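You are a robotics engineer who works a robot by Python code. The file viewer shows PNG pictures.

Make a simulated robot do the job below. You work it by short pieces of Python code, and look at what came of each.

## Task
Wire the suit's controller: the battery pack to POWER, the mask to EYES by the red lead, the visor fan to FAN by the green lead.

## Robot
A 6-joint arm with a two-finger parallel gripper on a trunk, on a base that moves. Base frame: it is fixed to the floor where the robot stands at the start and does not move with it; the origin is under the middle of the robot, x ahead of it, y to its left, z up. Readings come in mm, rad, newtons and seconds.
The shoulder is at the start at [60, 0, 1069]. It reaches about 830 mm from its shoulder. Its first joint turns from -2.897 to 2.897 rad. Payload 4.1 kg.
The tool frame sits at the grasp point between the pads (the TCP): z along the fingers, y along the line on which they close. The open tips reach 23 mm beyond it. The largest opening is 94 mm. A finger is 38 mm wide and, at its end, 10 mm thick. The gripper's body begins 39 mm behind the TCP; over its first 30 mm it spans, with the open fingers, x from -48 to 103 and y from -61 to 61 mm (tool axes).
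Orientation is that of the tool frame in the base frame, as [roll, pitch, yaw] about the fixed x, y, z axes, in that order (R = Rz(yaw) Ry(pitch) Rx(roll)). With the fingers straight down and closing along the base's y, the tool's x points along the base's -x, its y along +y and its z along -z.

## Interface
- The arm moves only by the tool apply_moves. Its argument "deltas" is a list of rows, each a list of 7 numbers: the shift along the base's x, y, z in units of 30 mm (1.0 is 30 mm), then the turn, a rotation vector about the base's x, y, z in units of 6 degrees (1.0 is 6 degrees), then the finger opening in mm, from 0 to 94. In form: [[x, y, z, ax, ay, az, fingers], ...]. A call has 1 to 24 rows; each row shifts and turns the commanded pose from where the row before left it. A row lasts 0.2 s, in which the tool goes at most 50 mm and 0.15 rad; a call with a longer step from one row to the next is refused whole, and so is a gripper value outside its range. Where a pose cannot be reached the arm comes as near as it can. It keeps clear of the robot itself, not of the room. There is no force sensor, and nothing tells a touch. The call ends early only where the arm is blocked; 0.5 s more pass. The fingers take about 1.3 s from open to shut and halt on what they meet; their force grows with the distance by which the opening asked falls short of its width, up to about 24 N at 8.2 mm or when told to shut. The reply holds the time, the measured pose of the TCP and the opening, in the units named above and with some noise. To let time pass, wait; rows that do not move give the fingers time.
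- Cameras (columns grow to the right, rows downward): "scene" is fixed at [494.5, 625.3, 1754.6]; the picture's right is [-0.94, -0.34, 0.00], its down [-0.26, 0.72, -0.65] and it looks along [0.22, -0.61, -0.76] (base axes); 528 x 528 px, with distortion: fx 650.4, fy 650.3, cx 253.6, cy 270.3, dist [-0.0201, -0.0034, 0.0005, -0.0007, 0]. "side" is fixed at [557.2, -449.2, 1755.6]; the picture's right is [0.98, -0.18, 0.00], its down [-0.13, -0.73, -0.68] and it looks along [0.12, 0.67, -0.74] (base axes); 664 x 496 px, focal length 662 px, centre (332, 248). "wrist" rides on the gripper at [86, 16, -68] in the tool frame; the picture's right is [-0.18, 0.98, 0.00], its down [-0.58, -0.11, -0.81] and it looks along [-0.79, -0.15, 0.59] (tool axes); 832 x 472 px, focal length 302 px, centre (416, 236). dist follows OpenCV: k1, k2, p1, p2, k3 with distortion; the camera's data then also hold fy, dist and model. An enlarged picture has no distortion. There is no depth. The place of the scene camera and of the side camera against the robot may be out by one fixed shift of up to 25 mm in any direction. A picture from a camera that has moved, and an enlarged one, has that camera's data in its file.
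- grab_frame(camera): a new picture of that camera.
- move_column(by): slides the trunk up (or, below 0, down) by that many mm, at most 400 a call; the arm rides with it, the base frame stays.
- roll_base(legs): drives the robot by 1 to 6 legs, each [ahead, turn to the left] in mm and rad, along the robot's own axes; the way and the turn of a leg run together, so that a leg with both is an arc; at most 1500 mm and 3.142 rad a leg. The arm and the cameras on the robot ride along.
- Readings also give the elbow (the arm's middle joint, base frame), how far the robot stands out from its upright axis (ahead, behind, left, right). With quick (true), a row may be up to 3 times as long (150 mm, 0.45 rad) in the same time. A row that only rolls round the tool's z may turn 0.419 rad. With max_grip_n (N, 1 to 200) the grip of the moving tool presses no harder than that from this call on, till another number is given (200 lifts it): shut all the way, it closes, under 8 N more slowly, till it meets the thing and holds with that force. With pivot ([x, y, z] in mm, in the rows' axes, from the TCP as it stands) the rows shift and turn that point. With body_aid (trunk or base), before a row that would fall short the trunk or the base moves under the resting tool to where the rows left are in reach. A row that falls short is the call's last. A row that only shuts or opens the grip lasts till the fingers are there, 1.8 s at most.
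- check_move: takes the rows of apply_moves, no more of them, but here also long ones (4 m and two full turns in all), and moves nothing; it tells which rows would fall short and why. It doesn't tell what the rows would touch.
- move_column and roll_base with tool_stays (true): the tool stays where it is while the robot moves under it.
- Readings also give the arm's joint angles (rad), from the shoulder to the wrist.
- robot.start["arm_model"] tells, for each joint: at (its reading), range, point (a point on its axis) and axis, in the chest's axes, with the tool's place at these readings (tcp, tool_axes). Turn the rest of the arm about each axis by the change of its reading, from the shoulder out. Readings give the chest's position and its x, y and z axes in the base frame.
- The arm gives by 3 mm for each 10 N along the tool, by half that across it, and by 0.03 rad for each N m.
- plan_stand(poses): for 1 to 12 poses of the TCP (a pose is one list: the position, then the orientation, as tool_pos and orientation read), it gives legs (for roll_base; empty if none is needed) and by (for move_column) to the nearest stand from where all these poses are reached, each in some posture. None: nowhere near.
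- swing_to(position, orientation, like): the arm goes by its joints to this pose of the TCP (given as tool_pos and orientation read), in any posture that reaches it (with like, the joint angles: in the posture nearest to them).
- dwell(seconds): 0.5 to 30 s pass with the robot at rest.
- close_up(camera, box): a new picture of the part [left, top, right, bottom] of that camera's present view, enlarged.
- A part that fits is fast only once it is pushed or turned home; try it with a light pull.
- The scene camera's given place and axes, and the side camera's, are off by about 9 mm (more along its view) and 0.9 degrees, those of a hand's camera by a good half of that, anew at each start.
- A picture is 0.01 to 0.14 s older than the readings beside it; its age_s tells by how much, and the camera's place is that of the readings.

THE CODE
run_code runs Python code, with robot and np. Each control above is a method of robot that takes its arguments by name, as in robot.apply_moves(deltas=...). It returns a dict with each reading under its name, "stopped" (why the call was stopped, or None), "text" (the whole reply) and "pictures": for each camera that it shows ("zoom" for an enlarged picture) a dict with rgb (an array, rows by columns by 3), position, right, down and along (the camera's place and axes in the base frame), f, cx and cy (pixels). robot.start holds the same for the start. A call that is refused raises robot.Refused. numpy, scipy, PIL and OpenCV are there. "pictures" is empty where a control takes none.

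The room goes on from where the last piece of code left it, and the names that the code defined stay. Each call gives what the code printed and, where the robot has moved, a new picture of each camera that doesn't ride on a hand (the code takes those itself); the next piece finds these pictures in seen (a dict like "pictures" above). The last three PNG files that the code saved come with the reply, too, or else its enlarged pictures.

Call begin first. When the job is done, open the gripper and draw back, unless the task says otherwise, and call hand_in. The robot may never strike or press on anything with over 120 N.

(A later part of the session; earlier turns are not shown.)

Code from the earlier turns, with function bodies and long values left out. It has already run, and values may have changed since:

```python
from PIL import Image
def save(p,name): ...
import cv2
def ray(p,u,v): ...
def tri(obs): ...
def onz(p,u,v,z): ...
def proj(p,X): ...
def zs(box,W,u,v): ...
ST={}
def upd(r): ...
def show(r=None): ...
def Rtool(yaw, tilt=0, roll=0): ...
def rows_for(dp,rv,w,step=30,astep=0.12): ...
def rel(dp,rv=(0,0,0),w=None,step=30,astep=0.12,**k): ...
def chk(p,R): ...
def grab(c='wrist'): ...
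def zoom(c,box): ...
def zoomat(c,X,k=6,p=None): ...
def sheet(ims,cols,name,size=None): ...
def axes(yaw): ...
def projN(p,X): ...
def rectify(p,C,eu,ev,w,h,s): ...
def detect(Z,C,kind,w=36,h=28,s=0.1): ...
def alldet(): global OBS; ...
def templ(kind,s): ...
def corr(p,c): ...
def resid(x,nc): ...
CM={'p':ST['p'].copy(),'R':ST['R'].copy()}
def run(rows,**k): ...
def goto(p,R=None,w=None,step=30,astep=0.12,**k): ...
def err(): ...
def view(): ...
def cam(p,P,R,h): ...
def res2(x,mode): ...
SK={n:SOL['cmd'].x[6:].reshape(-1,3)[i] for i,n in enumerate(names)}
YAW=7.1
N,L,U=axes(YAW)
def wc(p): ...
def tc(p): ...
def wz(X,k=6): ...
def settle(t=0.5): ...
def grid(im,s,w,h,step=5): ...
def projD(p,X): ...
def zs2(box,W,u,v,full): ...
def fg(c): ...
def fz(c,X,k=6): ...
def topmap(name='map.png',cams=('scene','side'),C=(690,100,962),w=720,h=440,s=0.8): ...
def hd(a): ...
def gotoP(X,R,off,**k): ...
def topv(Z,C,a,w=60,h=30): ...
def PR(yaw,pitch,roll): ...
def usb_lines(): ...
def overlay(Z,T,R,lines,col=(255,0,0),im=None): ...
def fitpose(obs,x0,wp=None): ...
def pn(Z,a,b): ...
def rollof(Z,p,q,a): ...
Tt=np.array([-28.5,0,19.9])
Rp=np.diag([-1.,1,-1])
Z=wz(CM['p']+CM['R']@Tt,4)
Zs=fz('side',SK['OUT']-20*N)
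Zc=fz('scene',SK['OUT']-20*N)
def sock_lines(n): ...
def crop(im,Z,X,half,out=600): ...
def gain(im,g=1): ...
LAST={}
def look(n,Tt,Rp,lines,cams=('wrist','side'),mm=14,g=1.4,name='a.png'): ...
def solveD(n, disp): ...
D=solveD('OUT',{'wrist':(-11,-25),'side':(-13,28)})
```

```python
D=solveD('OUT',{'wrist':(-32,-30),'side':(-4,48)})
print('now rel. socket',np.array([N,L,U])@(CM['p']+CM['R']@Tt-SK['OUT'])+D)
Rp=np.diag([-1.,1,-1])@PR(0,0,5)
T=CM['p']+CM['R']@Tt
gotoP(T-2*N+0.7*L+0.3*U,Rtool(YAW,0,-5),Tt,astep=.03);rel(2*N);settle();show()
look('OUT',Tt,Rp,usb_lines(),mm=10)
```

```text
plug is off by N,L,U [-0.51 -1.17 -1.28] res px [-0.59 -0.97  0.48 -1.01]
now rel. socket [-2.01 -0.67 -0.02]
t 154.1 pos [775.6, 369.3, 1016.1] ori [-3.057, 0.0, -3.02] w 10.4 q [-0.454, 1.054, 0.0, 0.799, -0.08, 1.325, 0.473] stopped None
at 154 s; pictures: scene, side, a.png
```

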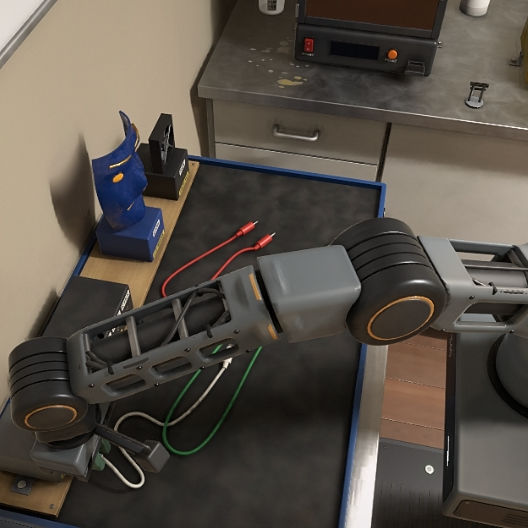

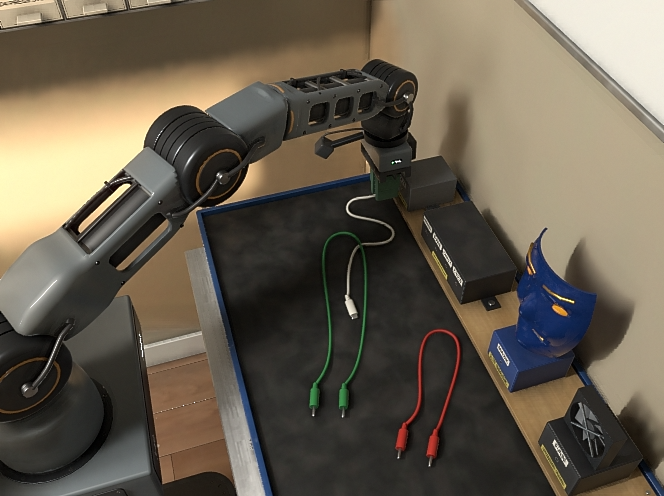

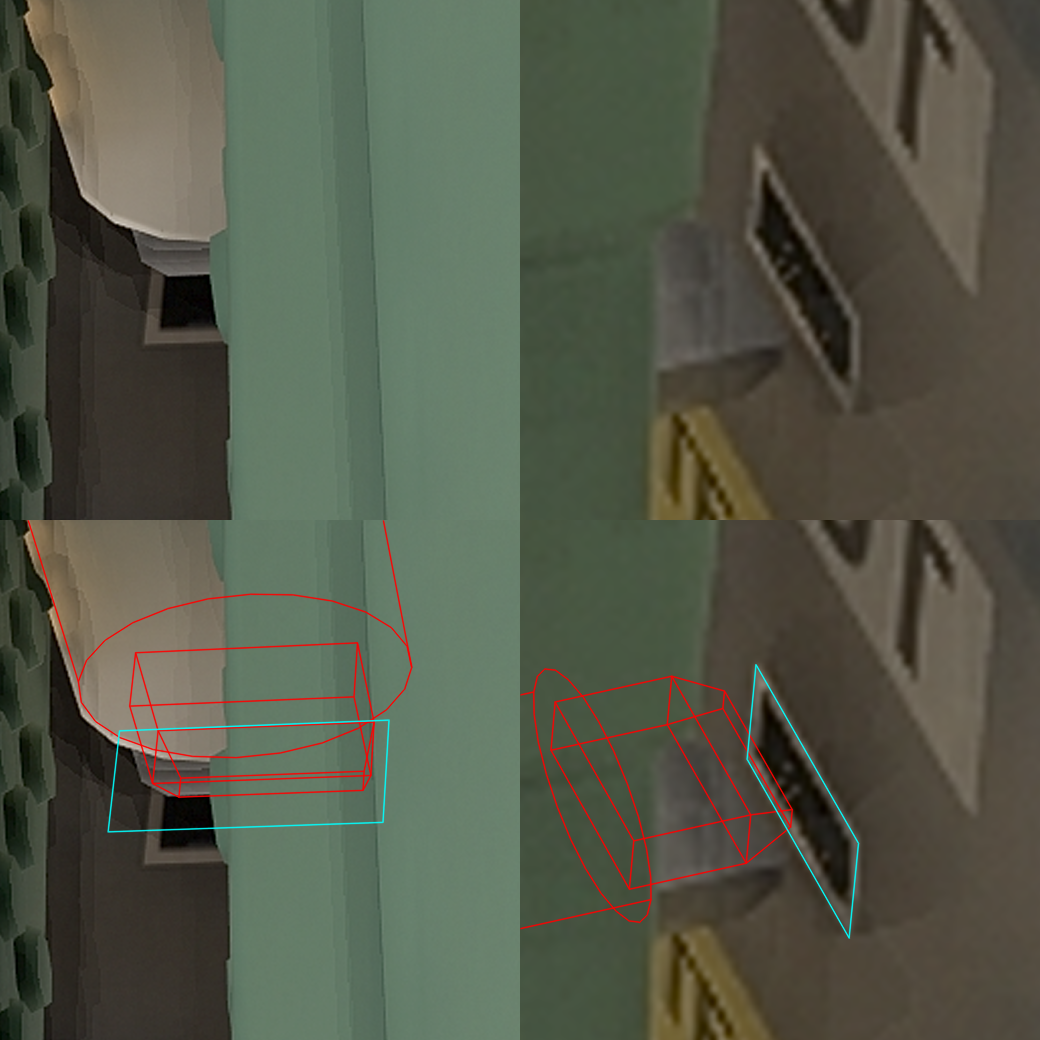

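```python
D=solveD('OUT',{'wrist':(-47,-36),'side':(-9,60)})
print('now rel. socket',np.array([N,L,U])@(CM['p']+CM['R']@Tt-SK['OUT'])+D)
rel(0.8*L);rel(1.5*N);settle();show()
look('OUT',Tt,Rp,usb_lines(),mm=10)
```

```text
plug is off by N,L,U [-0.96 -1.81 -1.19] res px [-0.82 -1.64  0.8  -1.61]
now rel. socket [-2.46 -0.61  0.37]
t 156.2 pos [776.6, 371.5, 1016.8] ori [-3.056, -0.003, -3.019] w 10.4 q [-0.454, 1.065, 0.0, 0.78, -0.079, 1.337, 0.473] stopped None
at 156 s; pictures: scene, side, a.png
```

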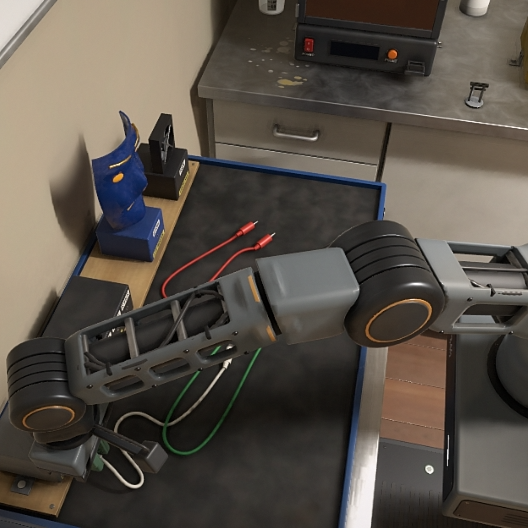

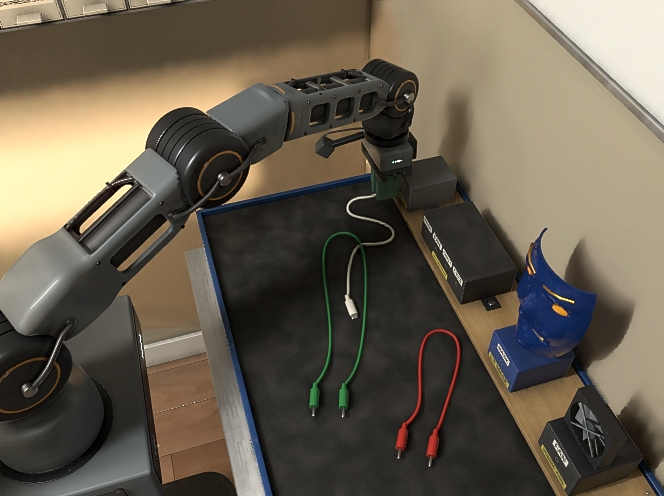

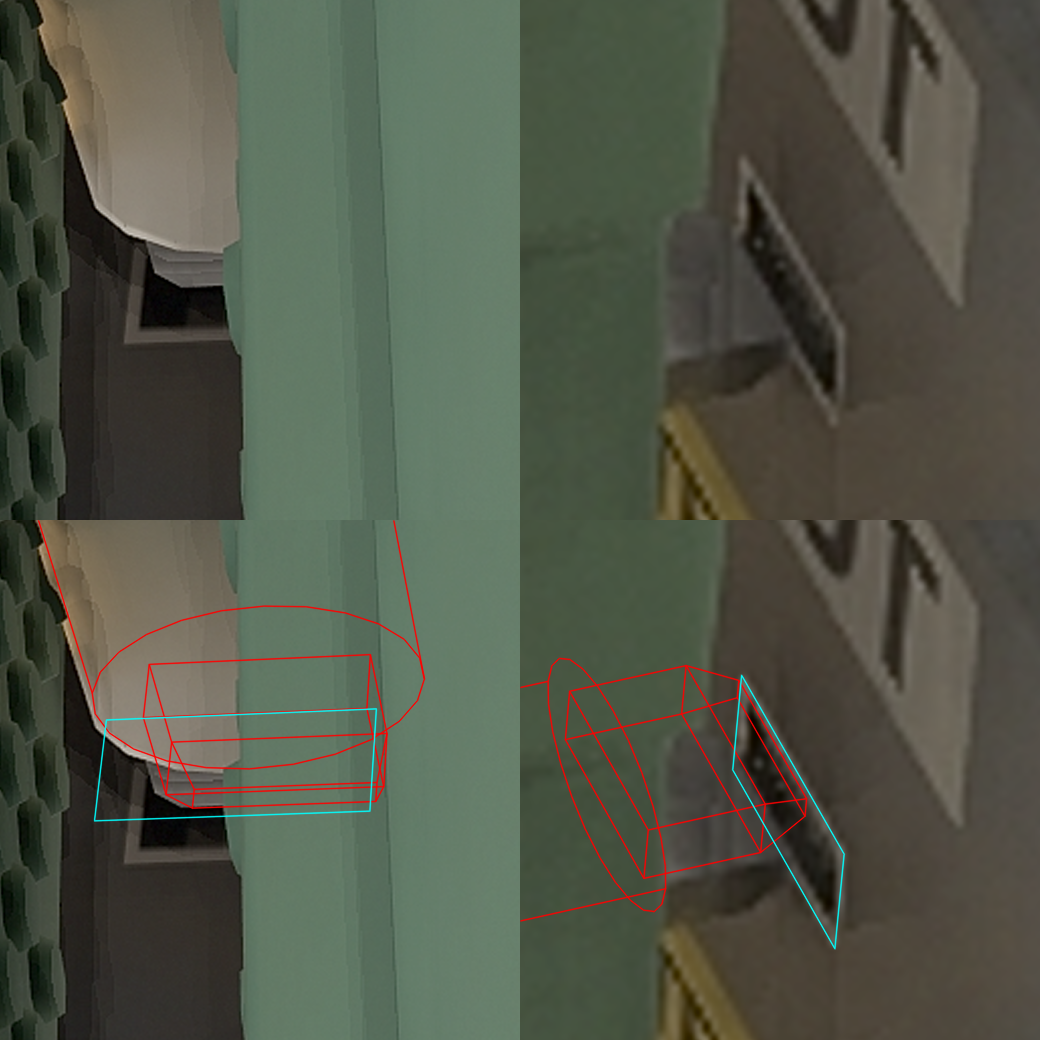

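```python
D=solveD('OUT',{'wrist':(-41,-44),'side':(-15,63)})
print('now rel. socket',np.array([N,L,U])@(CM['p']+CM['R']@Tt-SK['OUT'])+D)
rel(4.5*N,step=1);settle();show();print(err())
look('OUT',Tt,Rp,usb_lines(),mm=12)
```

```text
plug is off by N,L,U [-1.09 -1.58 -1.49] res px [-1.01 -2.06  1.03 -2.02]
now rel. socket [-1.09  0.42  0.07]
t 157.9 pos [778.5, 372.6, 1016.2] ori [-3.057, -0.008, -3.021] w 10.4 q [-0.452, 1.089, 0.0, 0.735, -0.075, 1.361, 0.466] stopped None
(array([-2.18, -0.9 , -1.21]), array([ 0.1 ,  0.47, -0.19]))
at 158 s; pictures: scene, side, a.png
```

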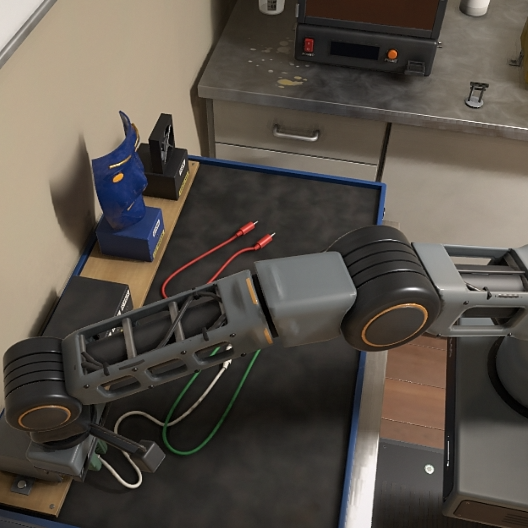

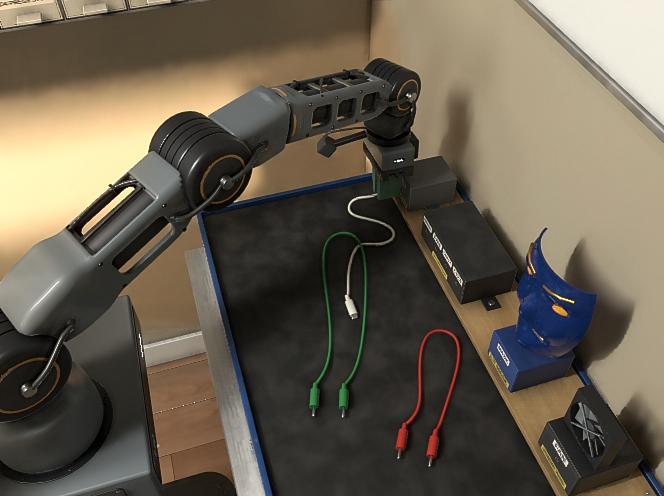

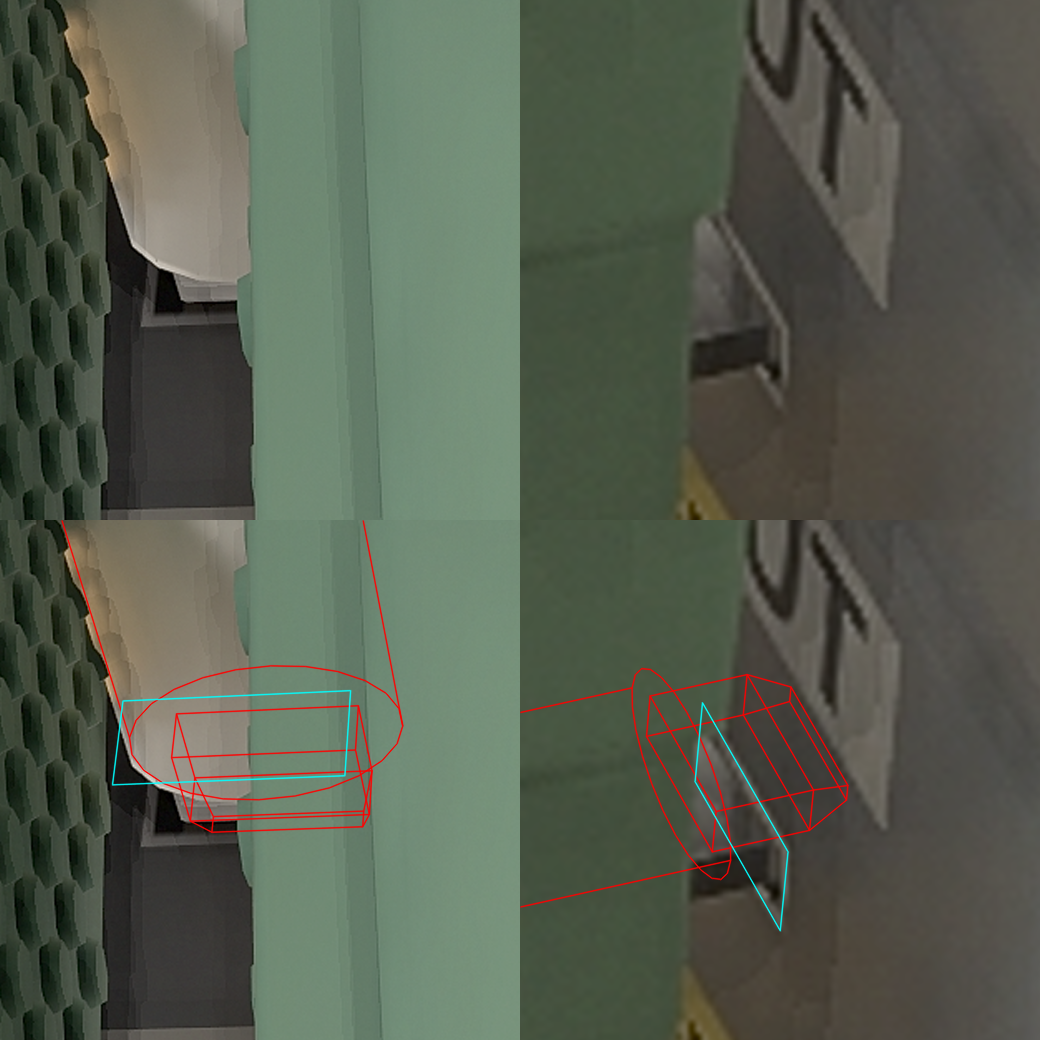

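```python
rel(4*N-0.3*L,step=1);settle();show();print(err())
look('OUT',Tt,Rp,usb_lines(),mm=14)
```

```text
t 159.8 pos [782.2, 370.3, 1016.7] ori [-3.055, -0.009, -3.018] w 10.4 q [-0.447, 1.117, 0.0, 0.684, -0.073, 1.388, 0.459] stopped None
(array([-2.48, -3.4 , -0.71]), array([-0.03,  0.52, -0.02]))
at 160 s; pictures: scene, side, a.png
```

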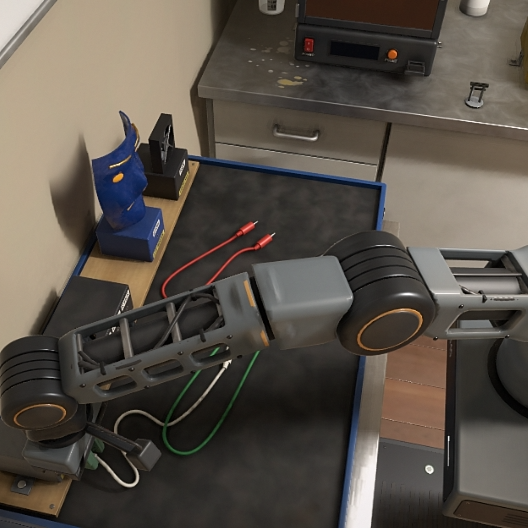

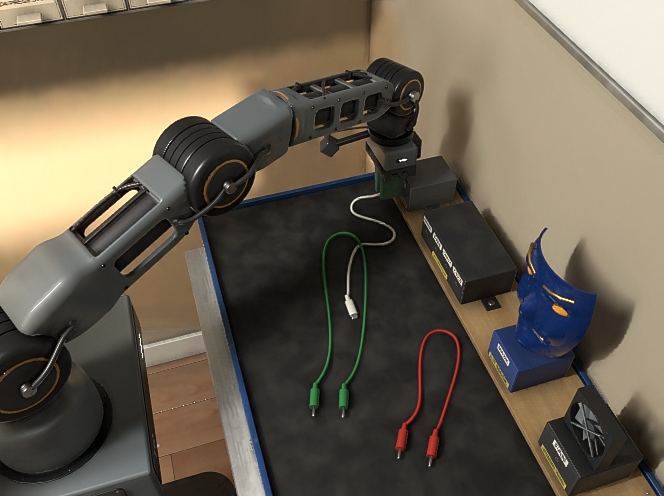

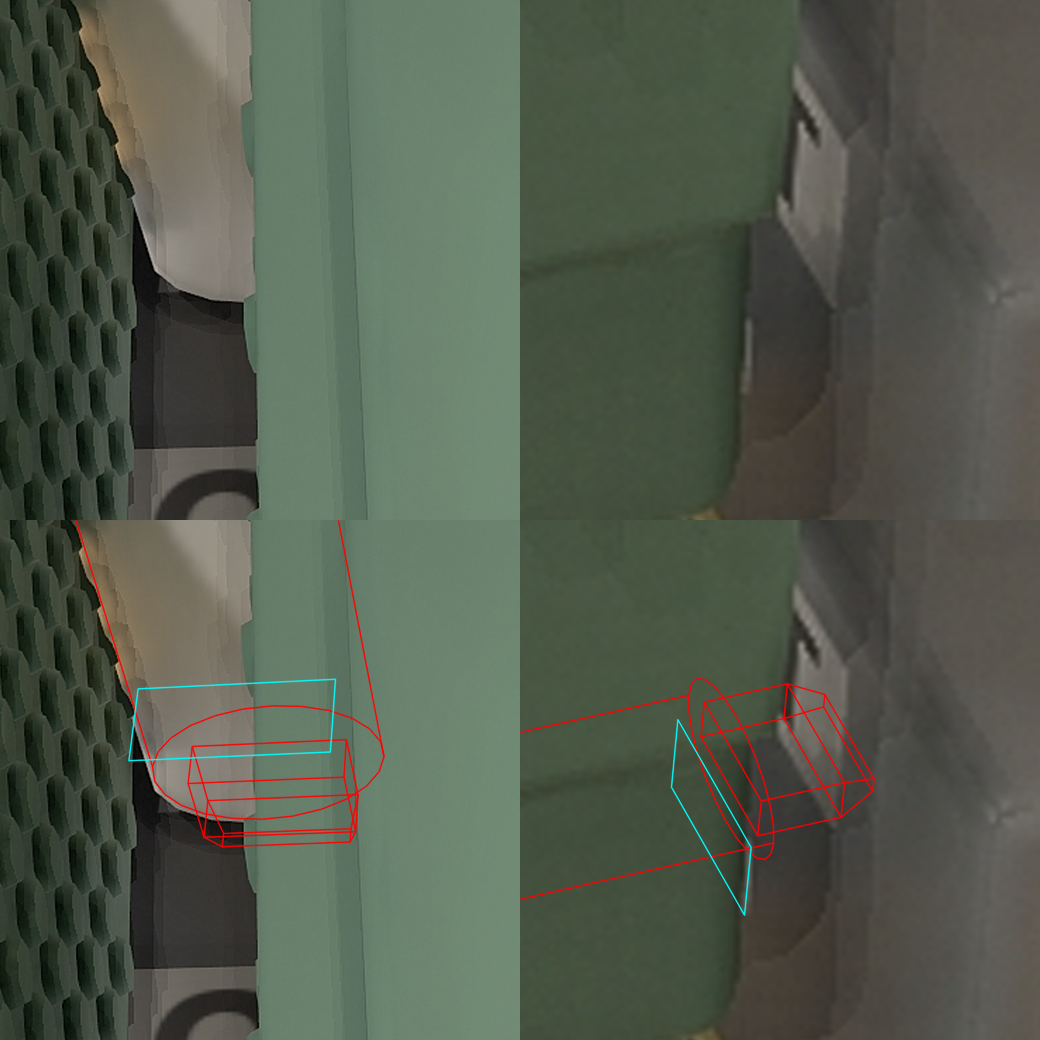

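```python
def track(Z0,Z1,X,half=14):
    # shift (mm, picture axes) of the patch round X between two zooms with same box
    u,v=proj(Z0,X);k=Z0['f']/((X-Z0['position'])@Z0['along']);h=int(half*k);u=int(u);v=int(v)
    g0=cv2.cvtColor(np.asarray(Z0['rgb']).astype(np.uint8),cv2.COLOR_RGB2GRAY).astype(np.float32)
    g1=cv2.cvtColor(np.asarray(Z1['rgb']).astype(np.uint8),cv2.COLOR_RGB2GRAY).astype(np.float32)
    T=g0[v-h:v+h,u-h:u+h];res=cv2.matchTemplate(g1,T,cv2.TM_CCOEFF_NORMED);_,mx,_,(i,j)=cv2.minMaxLoc(res)
    def sub(a,b,c): d=a-2*b+c; return 0 if d==0 else .5*(a-c)/d
    return np.array([i+sub(*res[j,i-1:i+2])-(u-h),j+sub(*res[j-1:j+2,i])-(v-h)])/k,round(mx,2)
Xf=CM['p']+CM['R']@np.array([19,-15,18]);Xc=SK['OUT']-20*N
Z0=fz('side',Xc)
for i in range(3):
    rel(1.5*N,step=.75);settle();Z1=fz('side',Xc);print(track(Z0,Z1,Xf,8),err(),ST['r']['orientation'])
look('OUT',Tt,Rp,usb_lines(),mm=14);save(Z1,'b.png')
```

```text
(array([ 1.07, -0.31]), 0.99) (array([-3.27, -2.48, -1.11]), array([-0.08,  0.51, -0.08])) [-3.054, -0.009, -3.019]
(array([ 1.08, -0.33]), 0.99) (array([-4.66, -2.67, -1.01]), array([-0.11,  0.74, -0.08])) [-3.054, -0.013, -3.019]
(array([ 1.1 , -0.38]), 0.98) (array([-6.05, -2.75, -0.91]), array([-0.23,  0.78, -0.08])) [-3.052, -0.014, -3.019]
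at 163 s; pictures: scene, side, a.png, b.png
```

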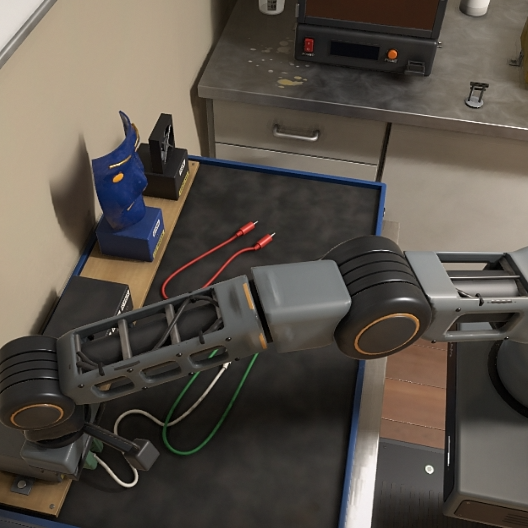

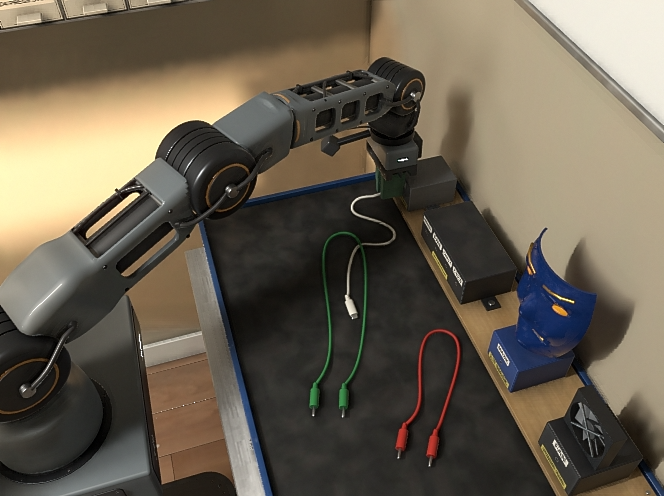

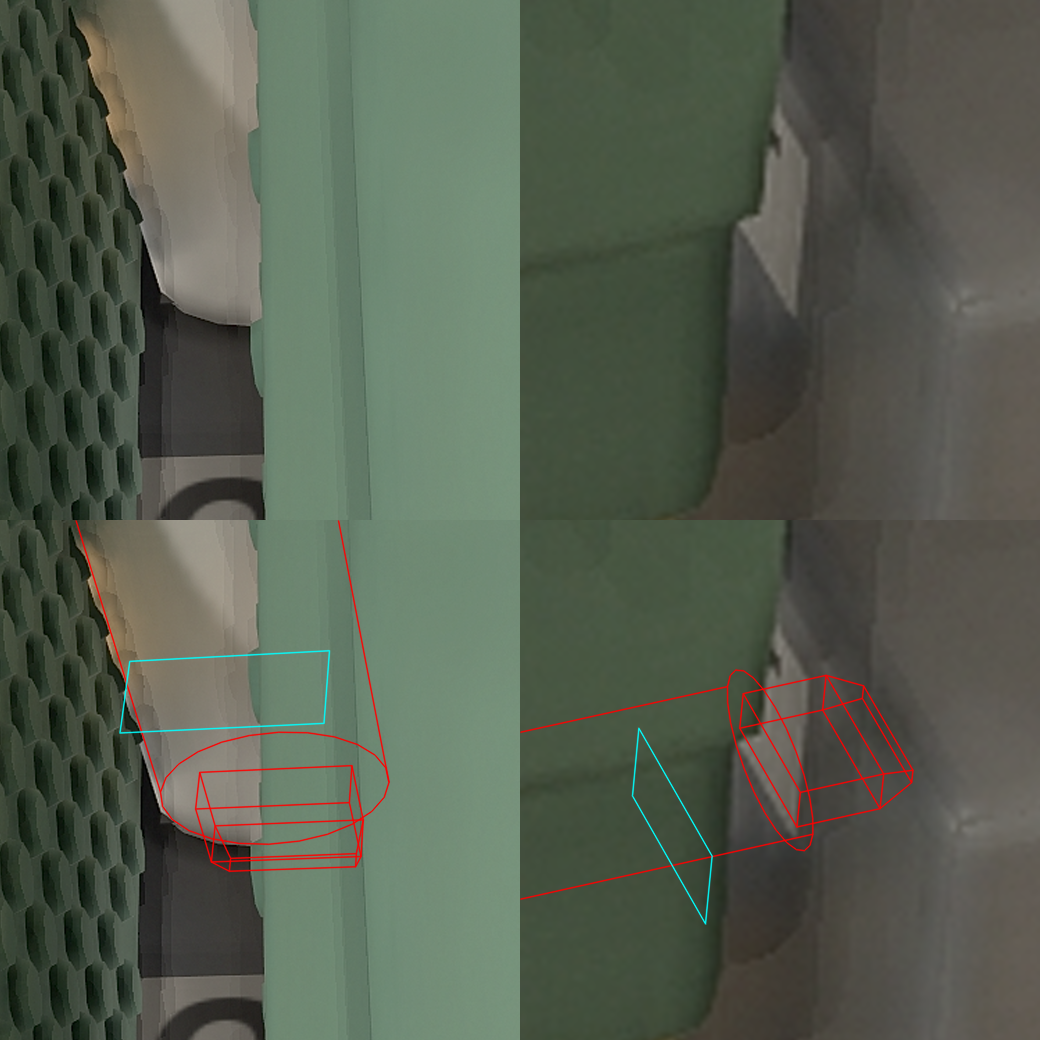

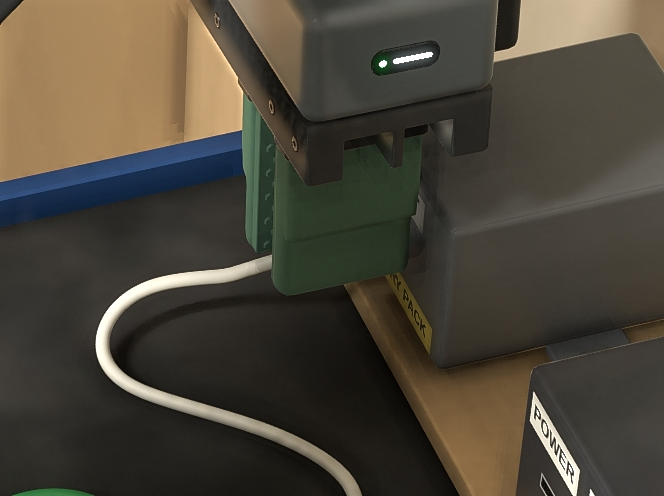

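```python
for d in(-5,-1.2,3.5,-2):
    rel(d*N,step=1);settle();Z1=fz('side',Xc);print(d,track(Z0,Z1,Xf,8),err())
rel([0,0,0],w=26);settle();show()
look('OUT',Tt,Rp,usb_lines(),mm=20)
```

```text
-5 (array([ 1.1 , -0.28]), 0.99) (array([-1.29, -2.34, -1.21]), array([ 0.29,  0.32, -0.02]))
-1.2 (array([ 0.99, -0.08]), 0.98) (array([-0.2 , -2.19, -1.31]), array([ 0.16, -0.04, -0.13]))
3.5 (array([ 1.07, -0.33]), 0.99) (array([-3.47, -2.52, -1.11]), array([-0.2 ,  0.5 , -0.08]))
-2 (array([ 1.04, -0.3 ]), 0.98) (array([-1.59, -2.27, -1.21]), array([ 0.01,  0.23, -0.19]))
t 170.1 pos [785.1, 372.2, 1018.2] ori [-3.054, -0.004, -3.02] w 25.4 q [-0.449, 1.122, 0.0, 0.67, -0.077, 1.391, 0.463] stopped None
at 170 s; pictures: scene, side, a.png
```

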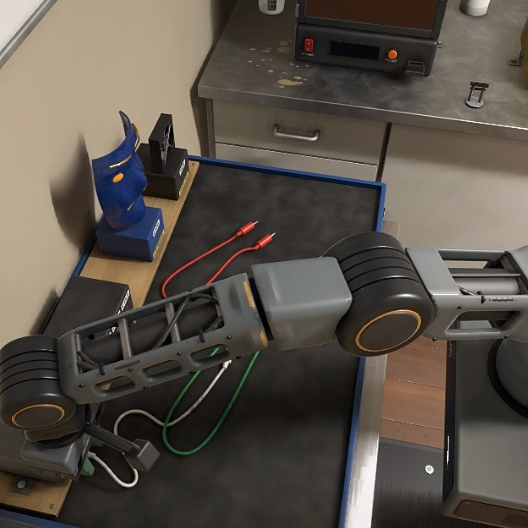

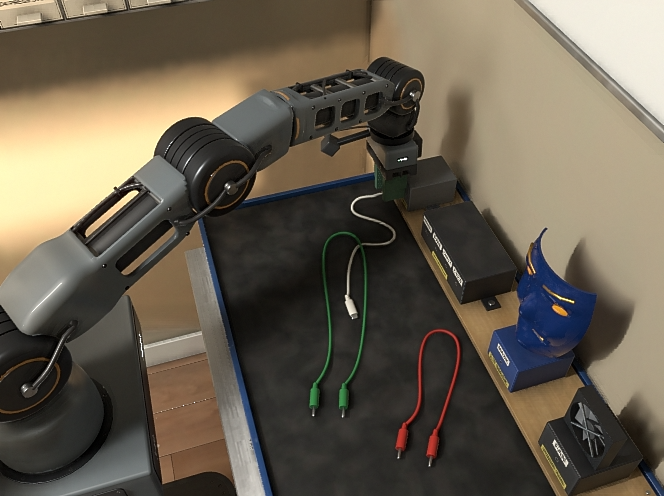

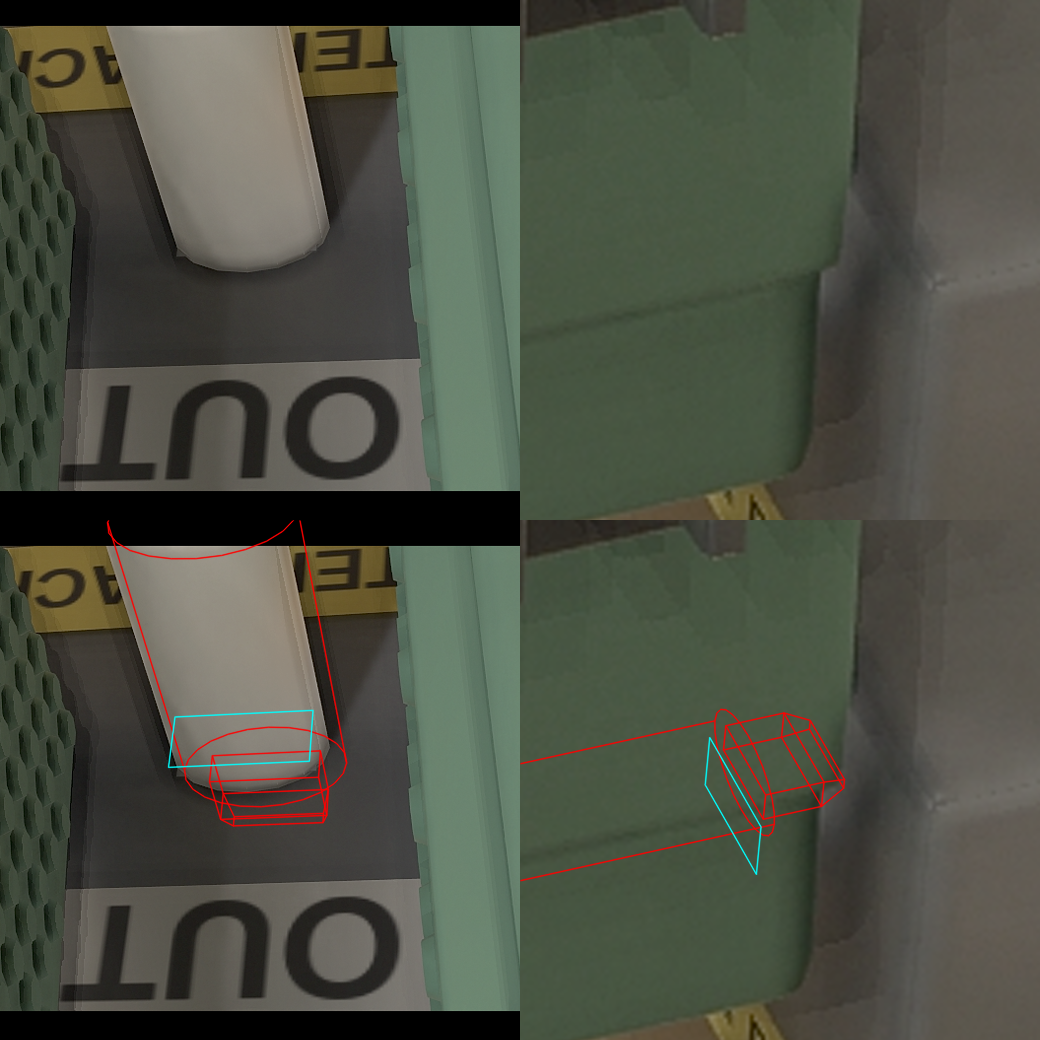

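```python
rel(-3*N);rel([0,0,45],step=12);goto([640,230,1120],Rtool(7));goto([520,20,1180],Rtool(7));settle();show()
Zs=fz('side',SK['OUT']-15*N);Zc=fz('scene',SK['OUT']-15*N)
ims=[crop(Z['rgb'],Z,SK['OUT']-12*N,130,520) for Z in(Zs,Zc)]
sheet([q['rgb'] for q in ims]+[overlay(q,SK['OUT']+6.8*N,PR(YAW,0,0),usb_lines()) for q in ims],2,'a.png');topmap()
```

```text
t 176.7 pos [519.9, 18.6, 1179.9] ori [3.141, 0.001, -3.02] w 25.4 q [0.222, -0.298, 0.0, 2.22, 0.0, 1.22, -0.223] stopped None
at 177 s; pictures: scene, side, a.png, map.png
```

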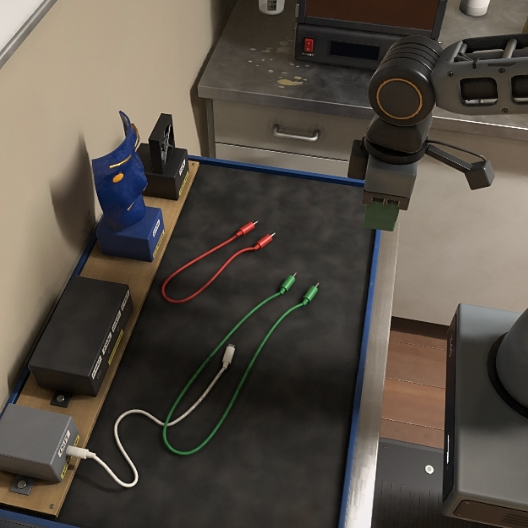

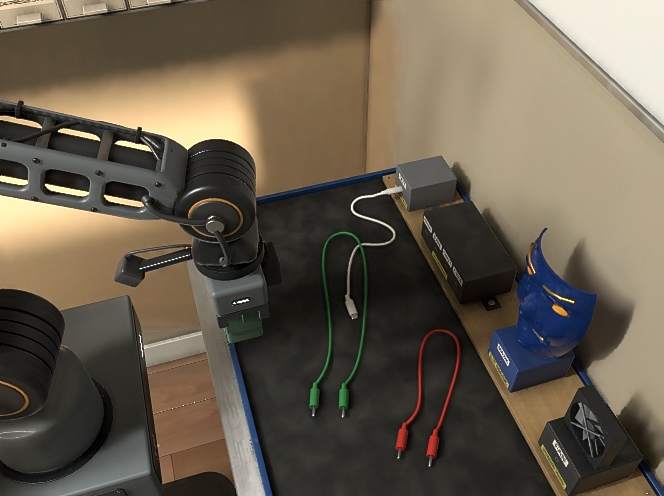

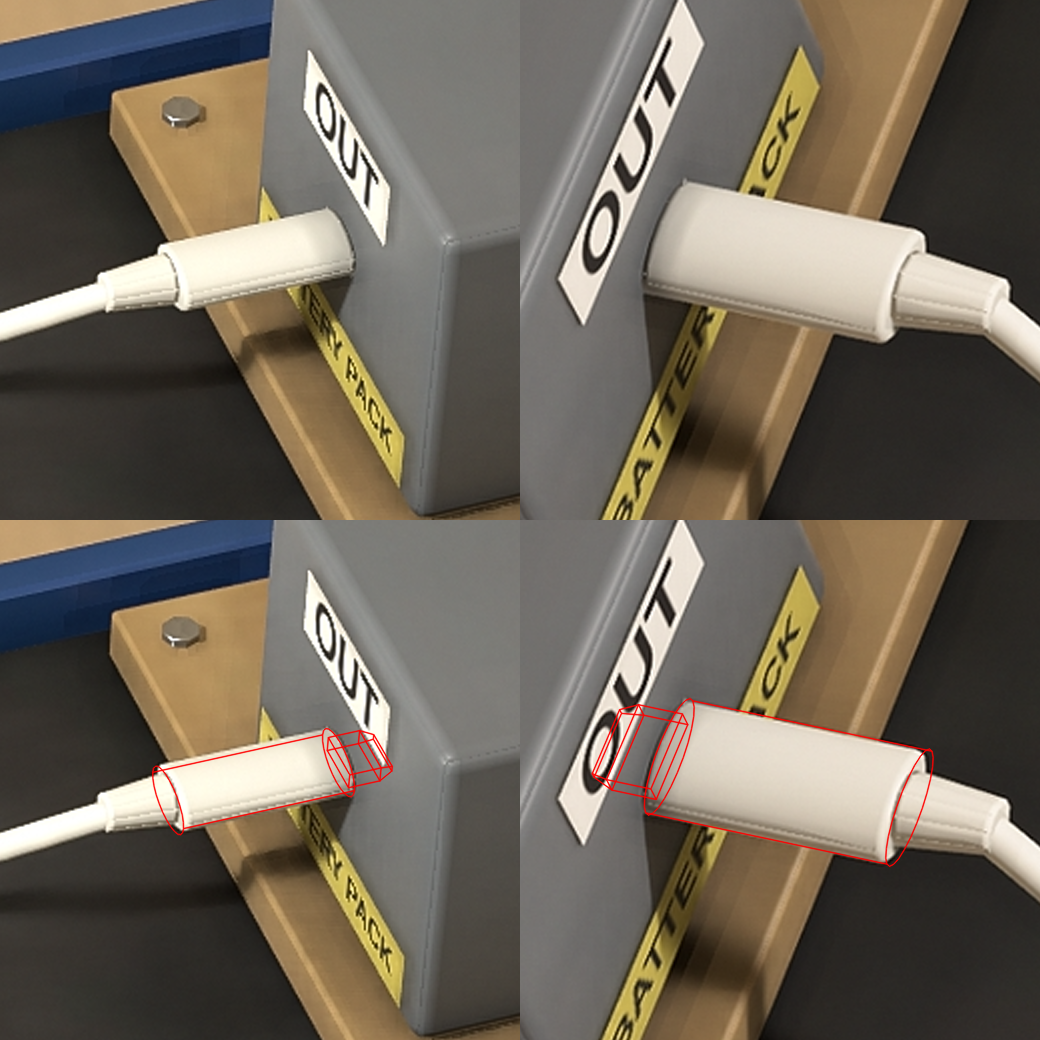

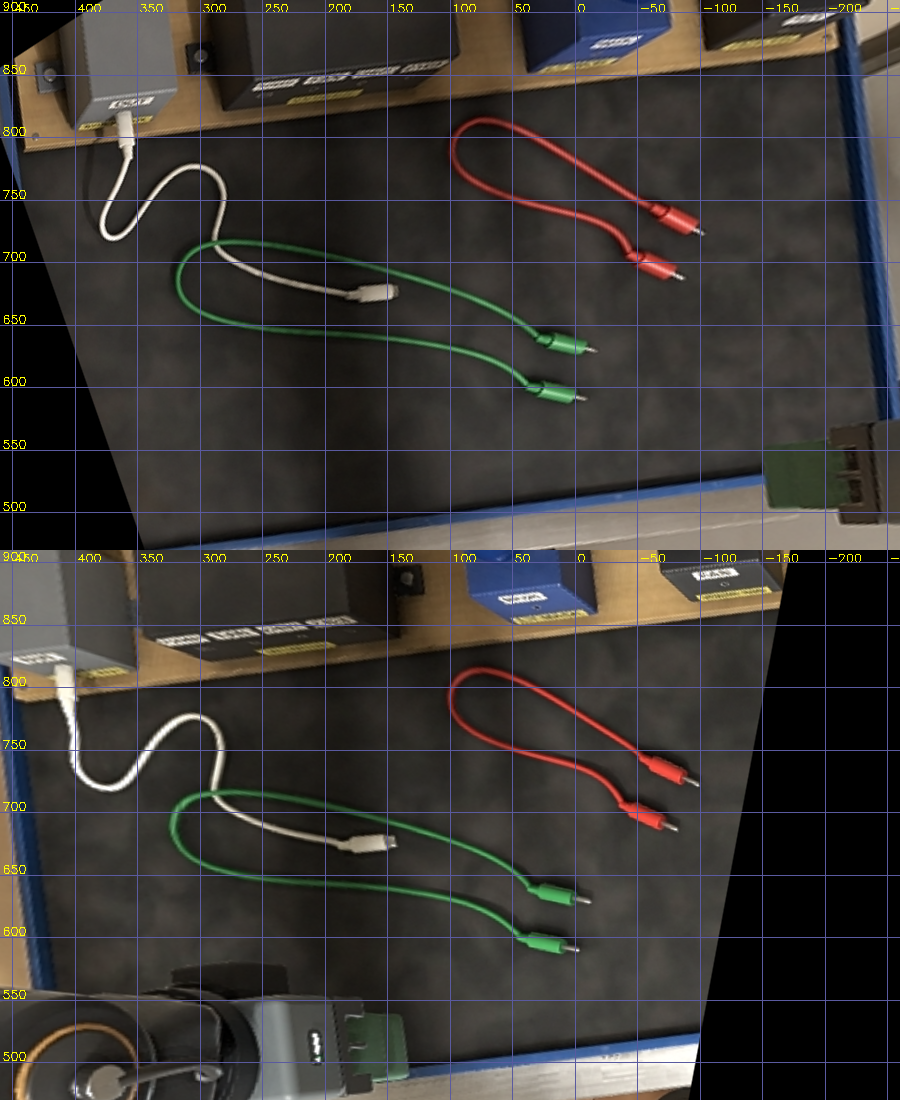

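```python
goto([620,230,1100],Rtool(0),w=24);goto([680,314,1010]);settle();show()
Z=wz([680,314,962],2.5)
im=overlay(Z,np.array([680,314,962]),np.eye(3),[np.array([[19,12*s,0],[-19,12*s,0],[-19,22*s,0],[19,22*s,0],[19,12*s,0]]) for s in(-1,1)]);Image.fromarray(im).save('a.png')
```

```text
t 181.0 pos [680.1, 313.2, 1009.9] ori [3.141, 0.002, 3.138] w 23.6 q [-0.435, 0.634, 0.0, 1.58, 0.0, 0.929, 0.559] stopped None
at 181 s; pictures: scene, side, a.png
```

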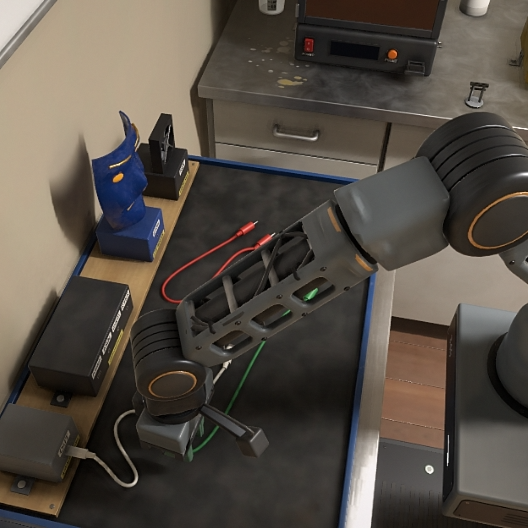

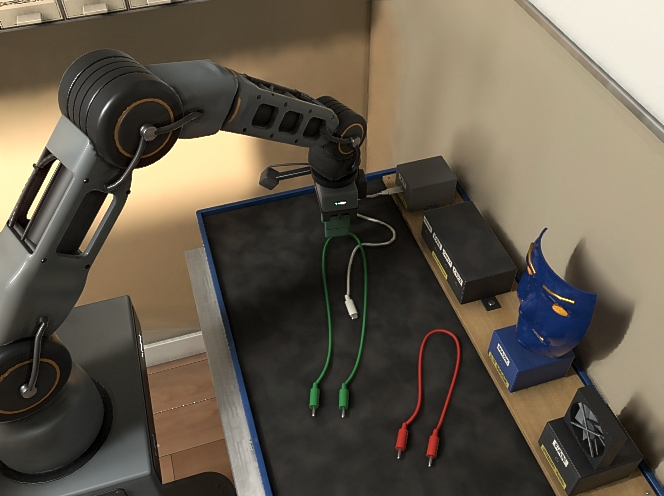

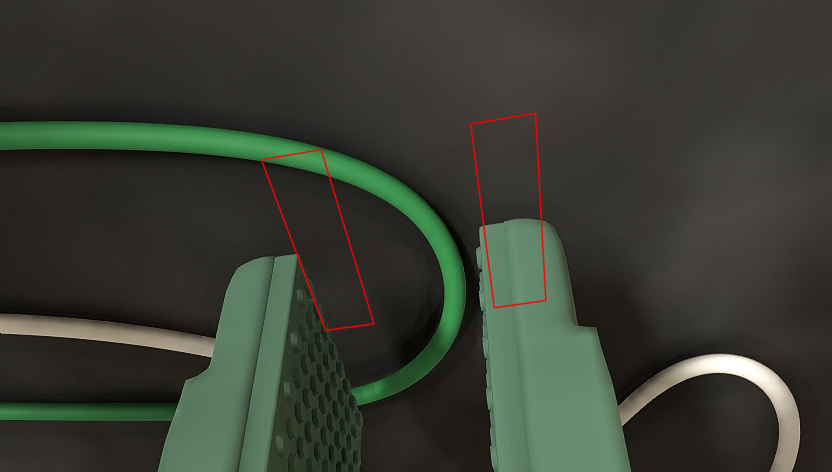

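```python
goto([685,317,1005]);goto([685,317,985.0],step=6);settle()
Za=wz([685,317,962],3)
rel([0,0,0],w=0,max_grip_n=15);settle();show()
goto([680,305,1040],step=10);settle();show()
sheet([Za['rgb'],wz(CM['p']-[0,0,20],3)['rgb']],1,'a.png')
```

```text
t 185.6 pos [684.5, 315.4, 983.7] ori [3.141, 0.002, 3.14] w 3.4 q [-0.431, 0.695, 0.0, 1.559, 0.0, 0.888, 0.555] stopped None
t 187.8 pos [680.2, 302.3, 1040.1] ori [3.141, 0.002, 3.14] w 3.4 q [-0.417, 0.574, 0.0, 1.58, 0.0, 0.99, 0.541] stopped None
at 188 s; pictures: scene, side, a.png
```

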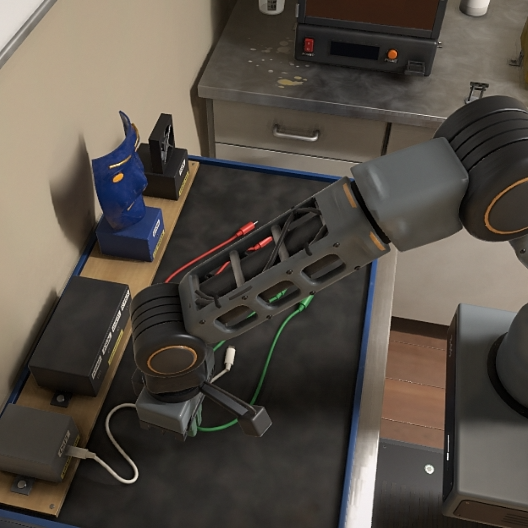

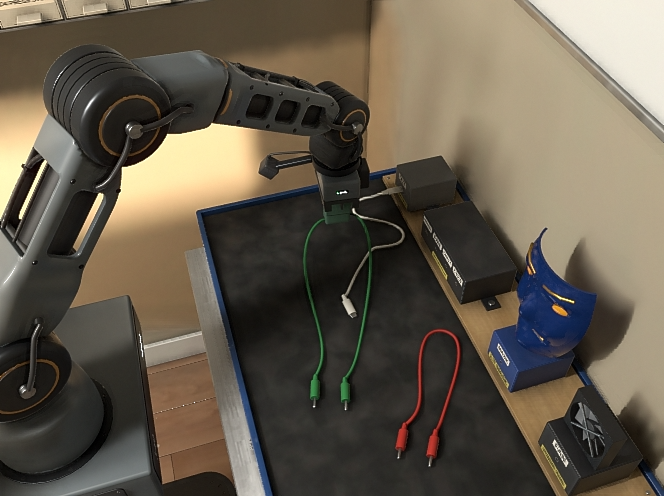

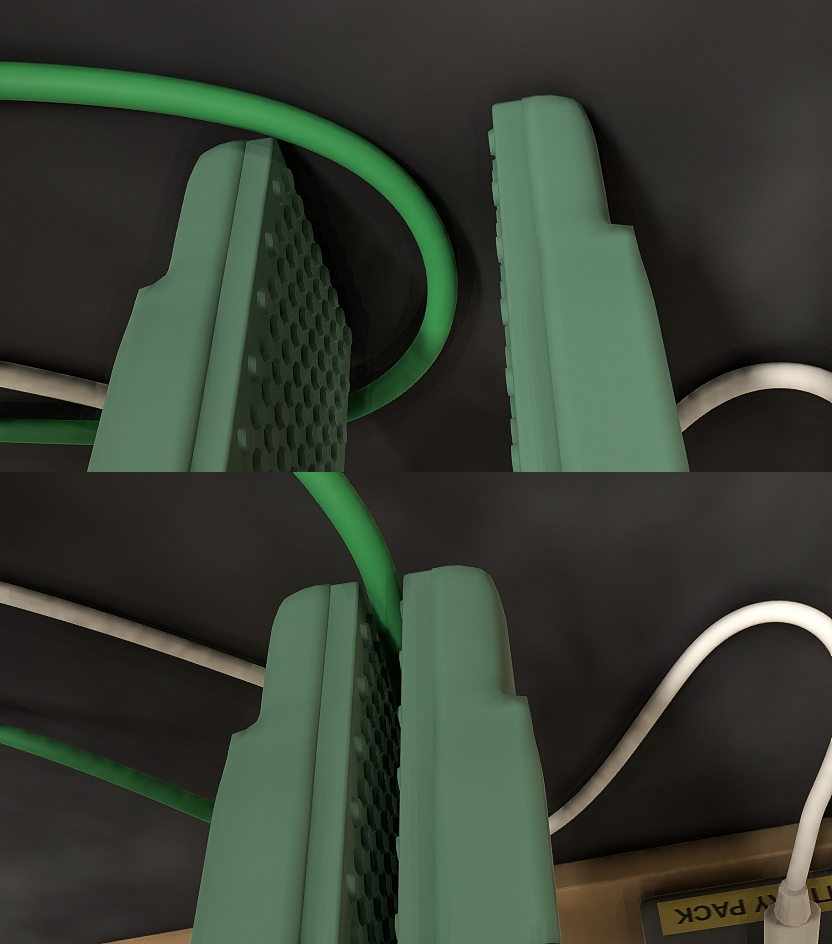

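```python
goto([660,250,1130],Rtool(5),step=15);goto([630,225,1160],Rtool(12),step=15);goto([565,225,1150],Rtool(22),step=15);goto([555,275,1060],Rtool(22),step=15);goto([550,305,990],step=12);settle()
rel([0,0,0],w=16);rel([0,0,50],step=15);goto([520,100,1180],Rtool(0));goto([500,-60,1200],Rtool(-20));settle();show();topmap()
```

```text
t 203.5 pos [502.1, -62.6, 1198.1] ori [-3.139, -0.004, 2.795] w 15.5 q [0.527, -0.3, 0.0, 2.164, -0.002, 1.281, -0.061] stopped None
at 203 s; pictures: scene, side, map.png
```

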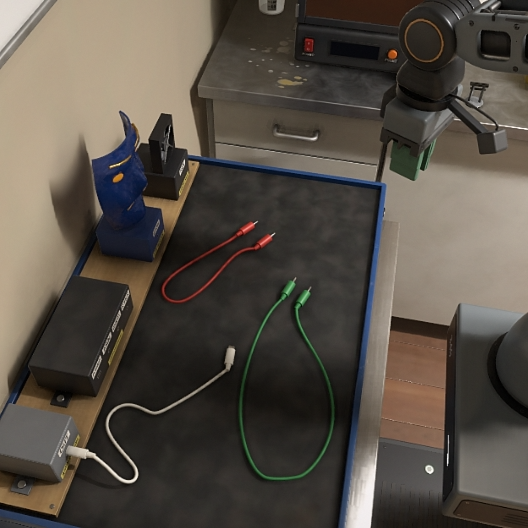

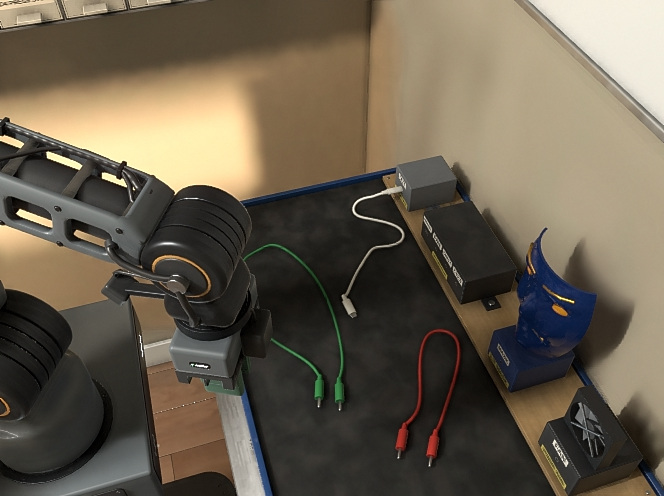

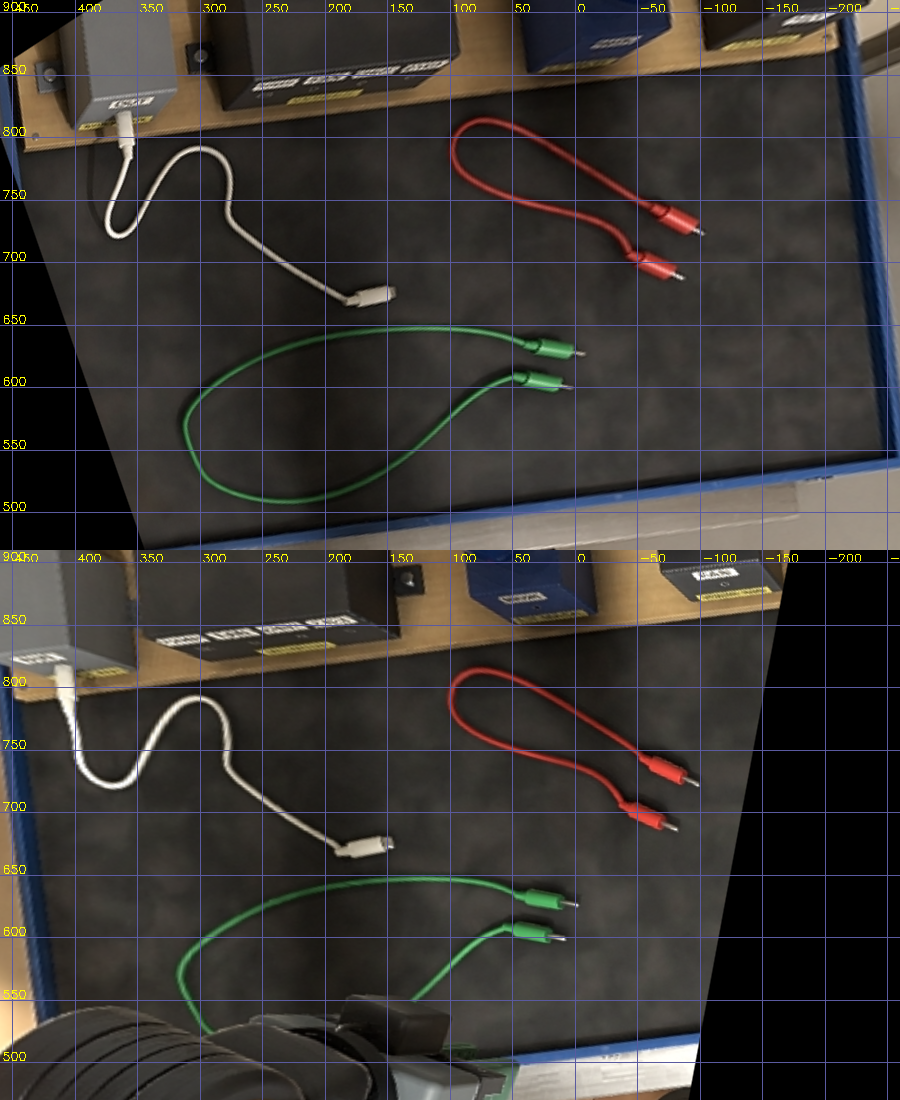

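```python
C=np.array([674,157,964.])
goto([620,100,1080],Rtool(30),w=40);goto([672,150,1018],Rtool(98,10));settle();Z1=wz(C-[0,6,0],5)
goto([668,160,1030],Rtool(7,0),w=60);settle();Z2=wz(C,5)
goto([672,170,1015],Rtool(-82,0),w=30);settle();Z3=wz(C,4.5);show()
save(Z1,'a.png');save(Z2,'b.png');save(Z3,'c.png')
```

```text
t 215.6 pos [673.2, 168.0, 1014.6] ori [-3.138, -0.002, 1.708] w 30.3 q [-0.157, 0.452, 0.0, 1.868, 0.002, 0.824, 1.709] stopped None
at 216 s; pictures: scene, side, a.png, b.png, c.png
```

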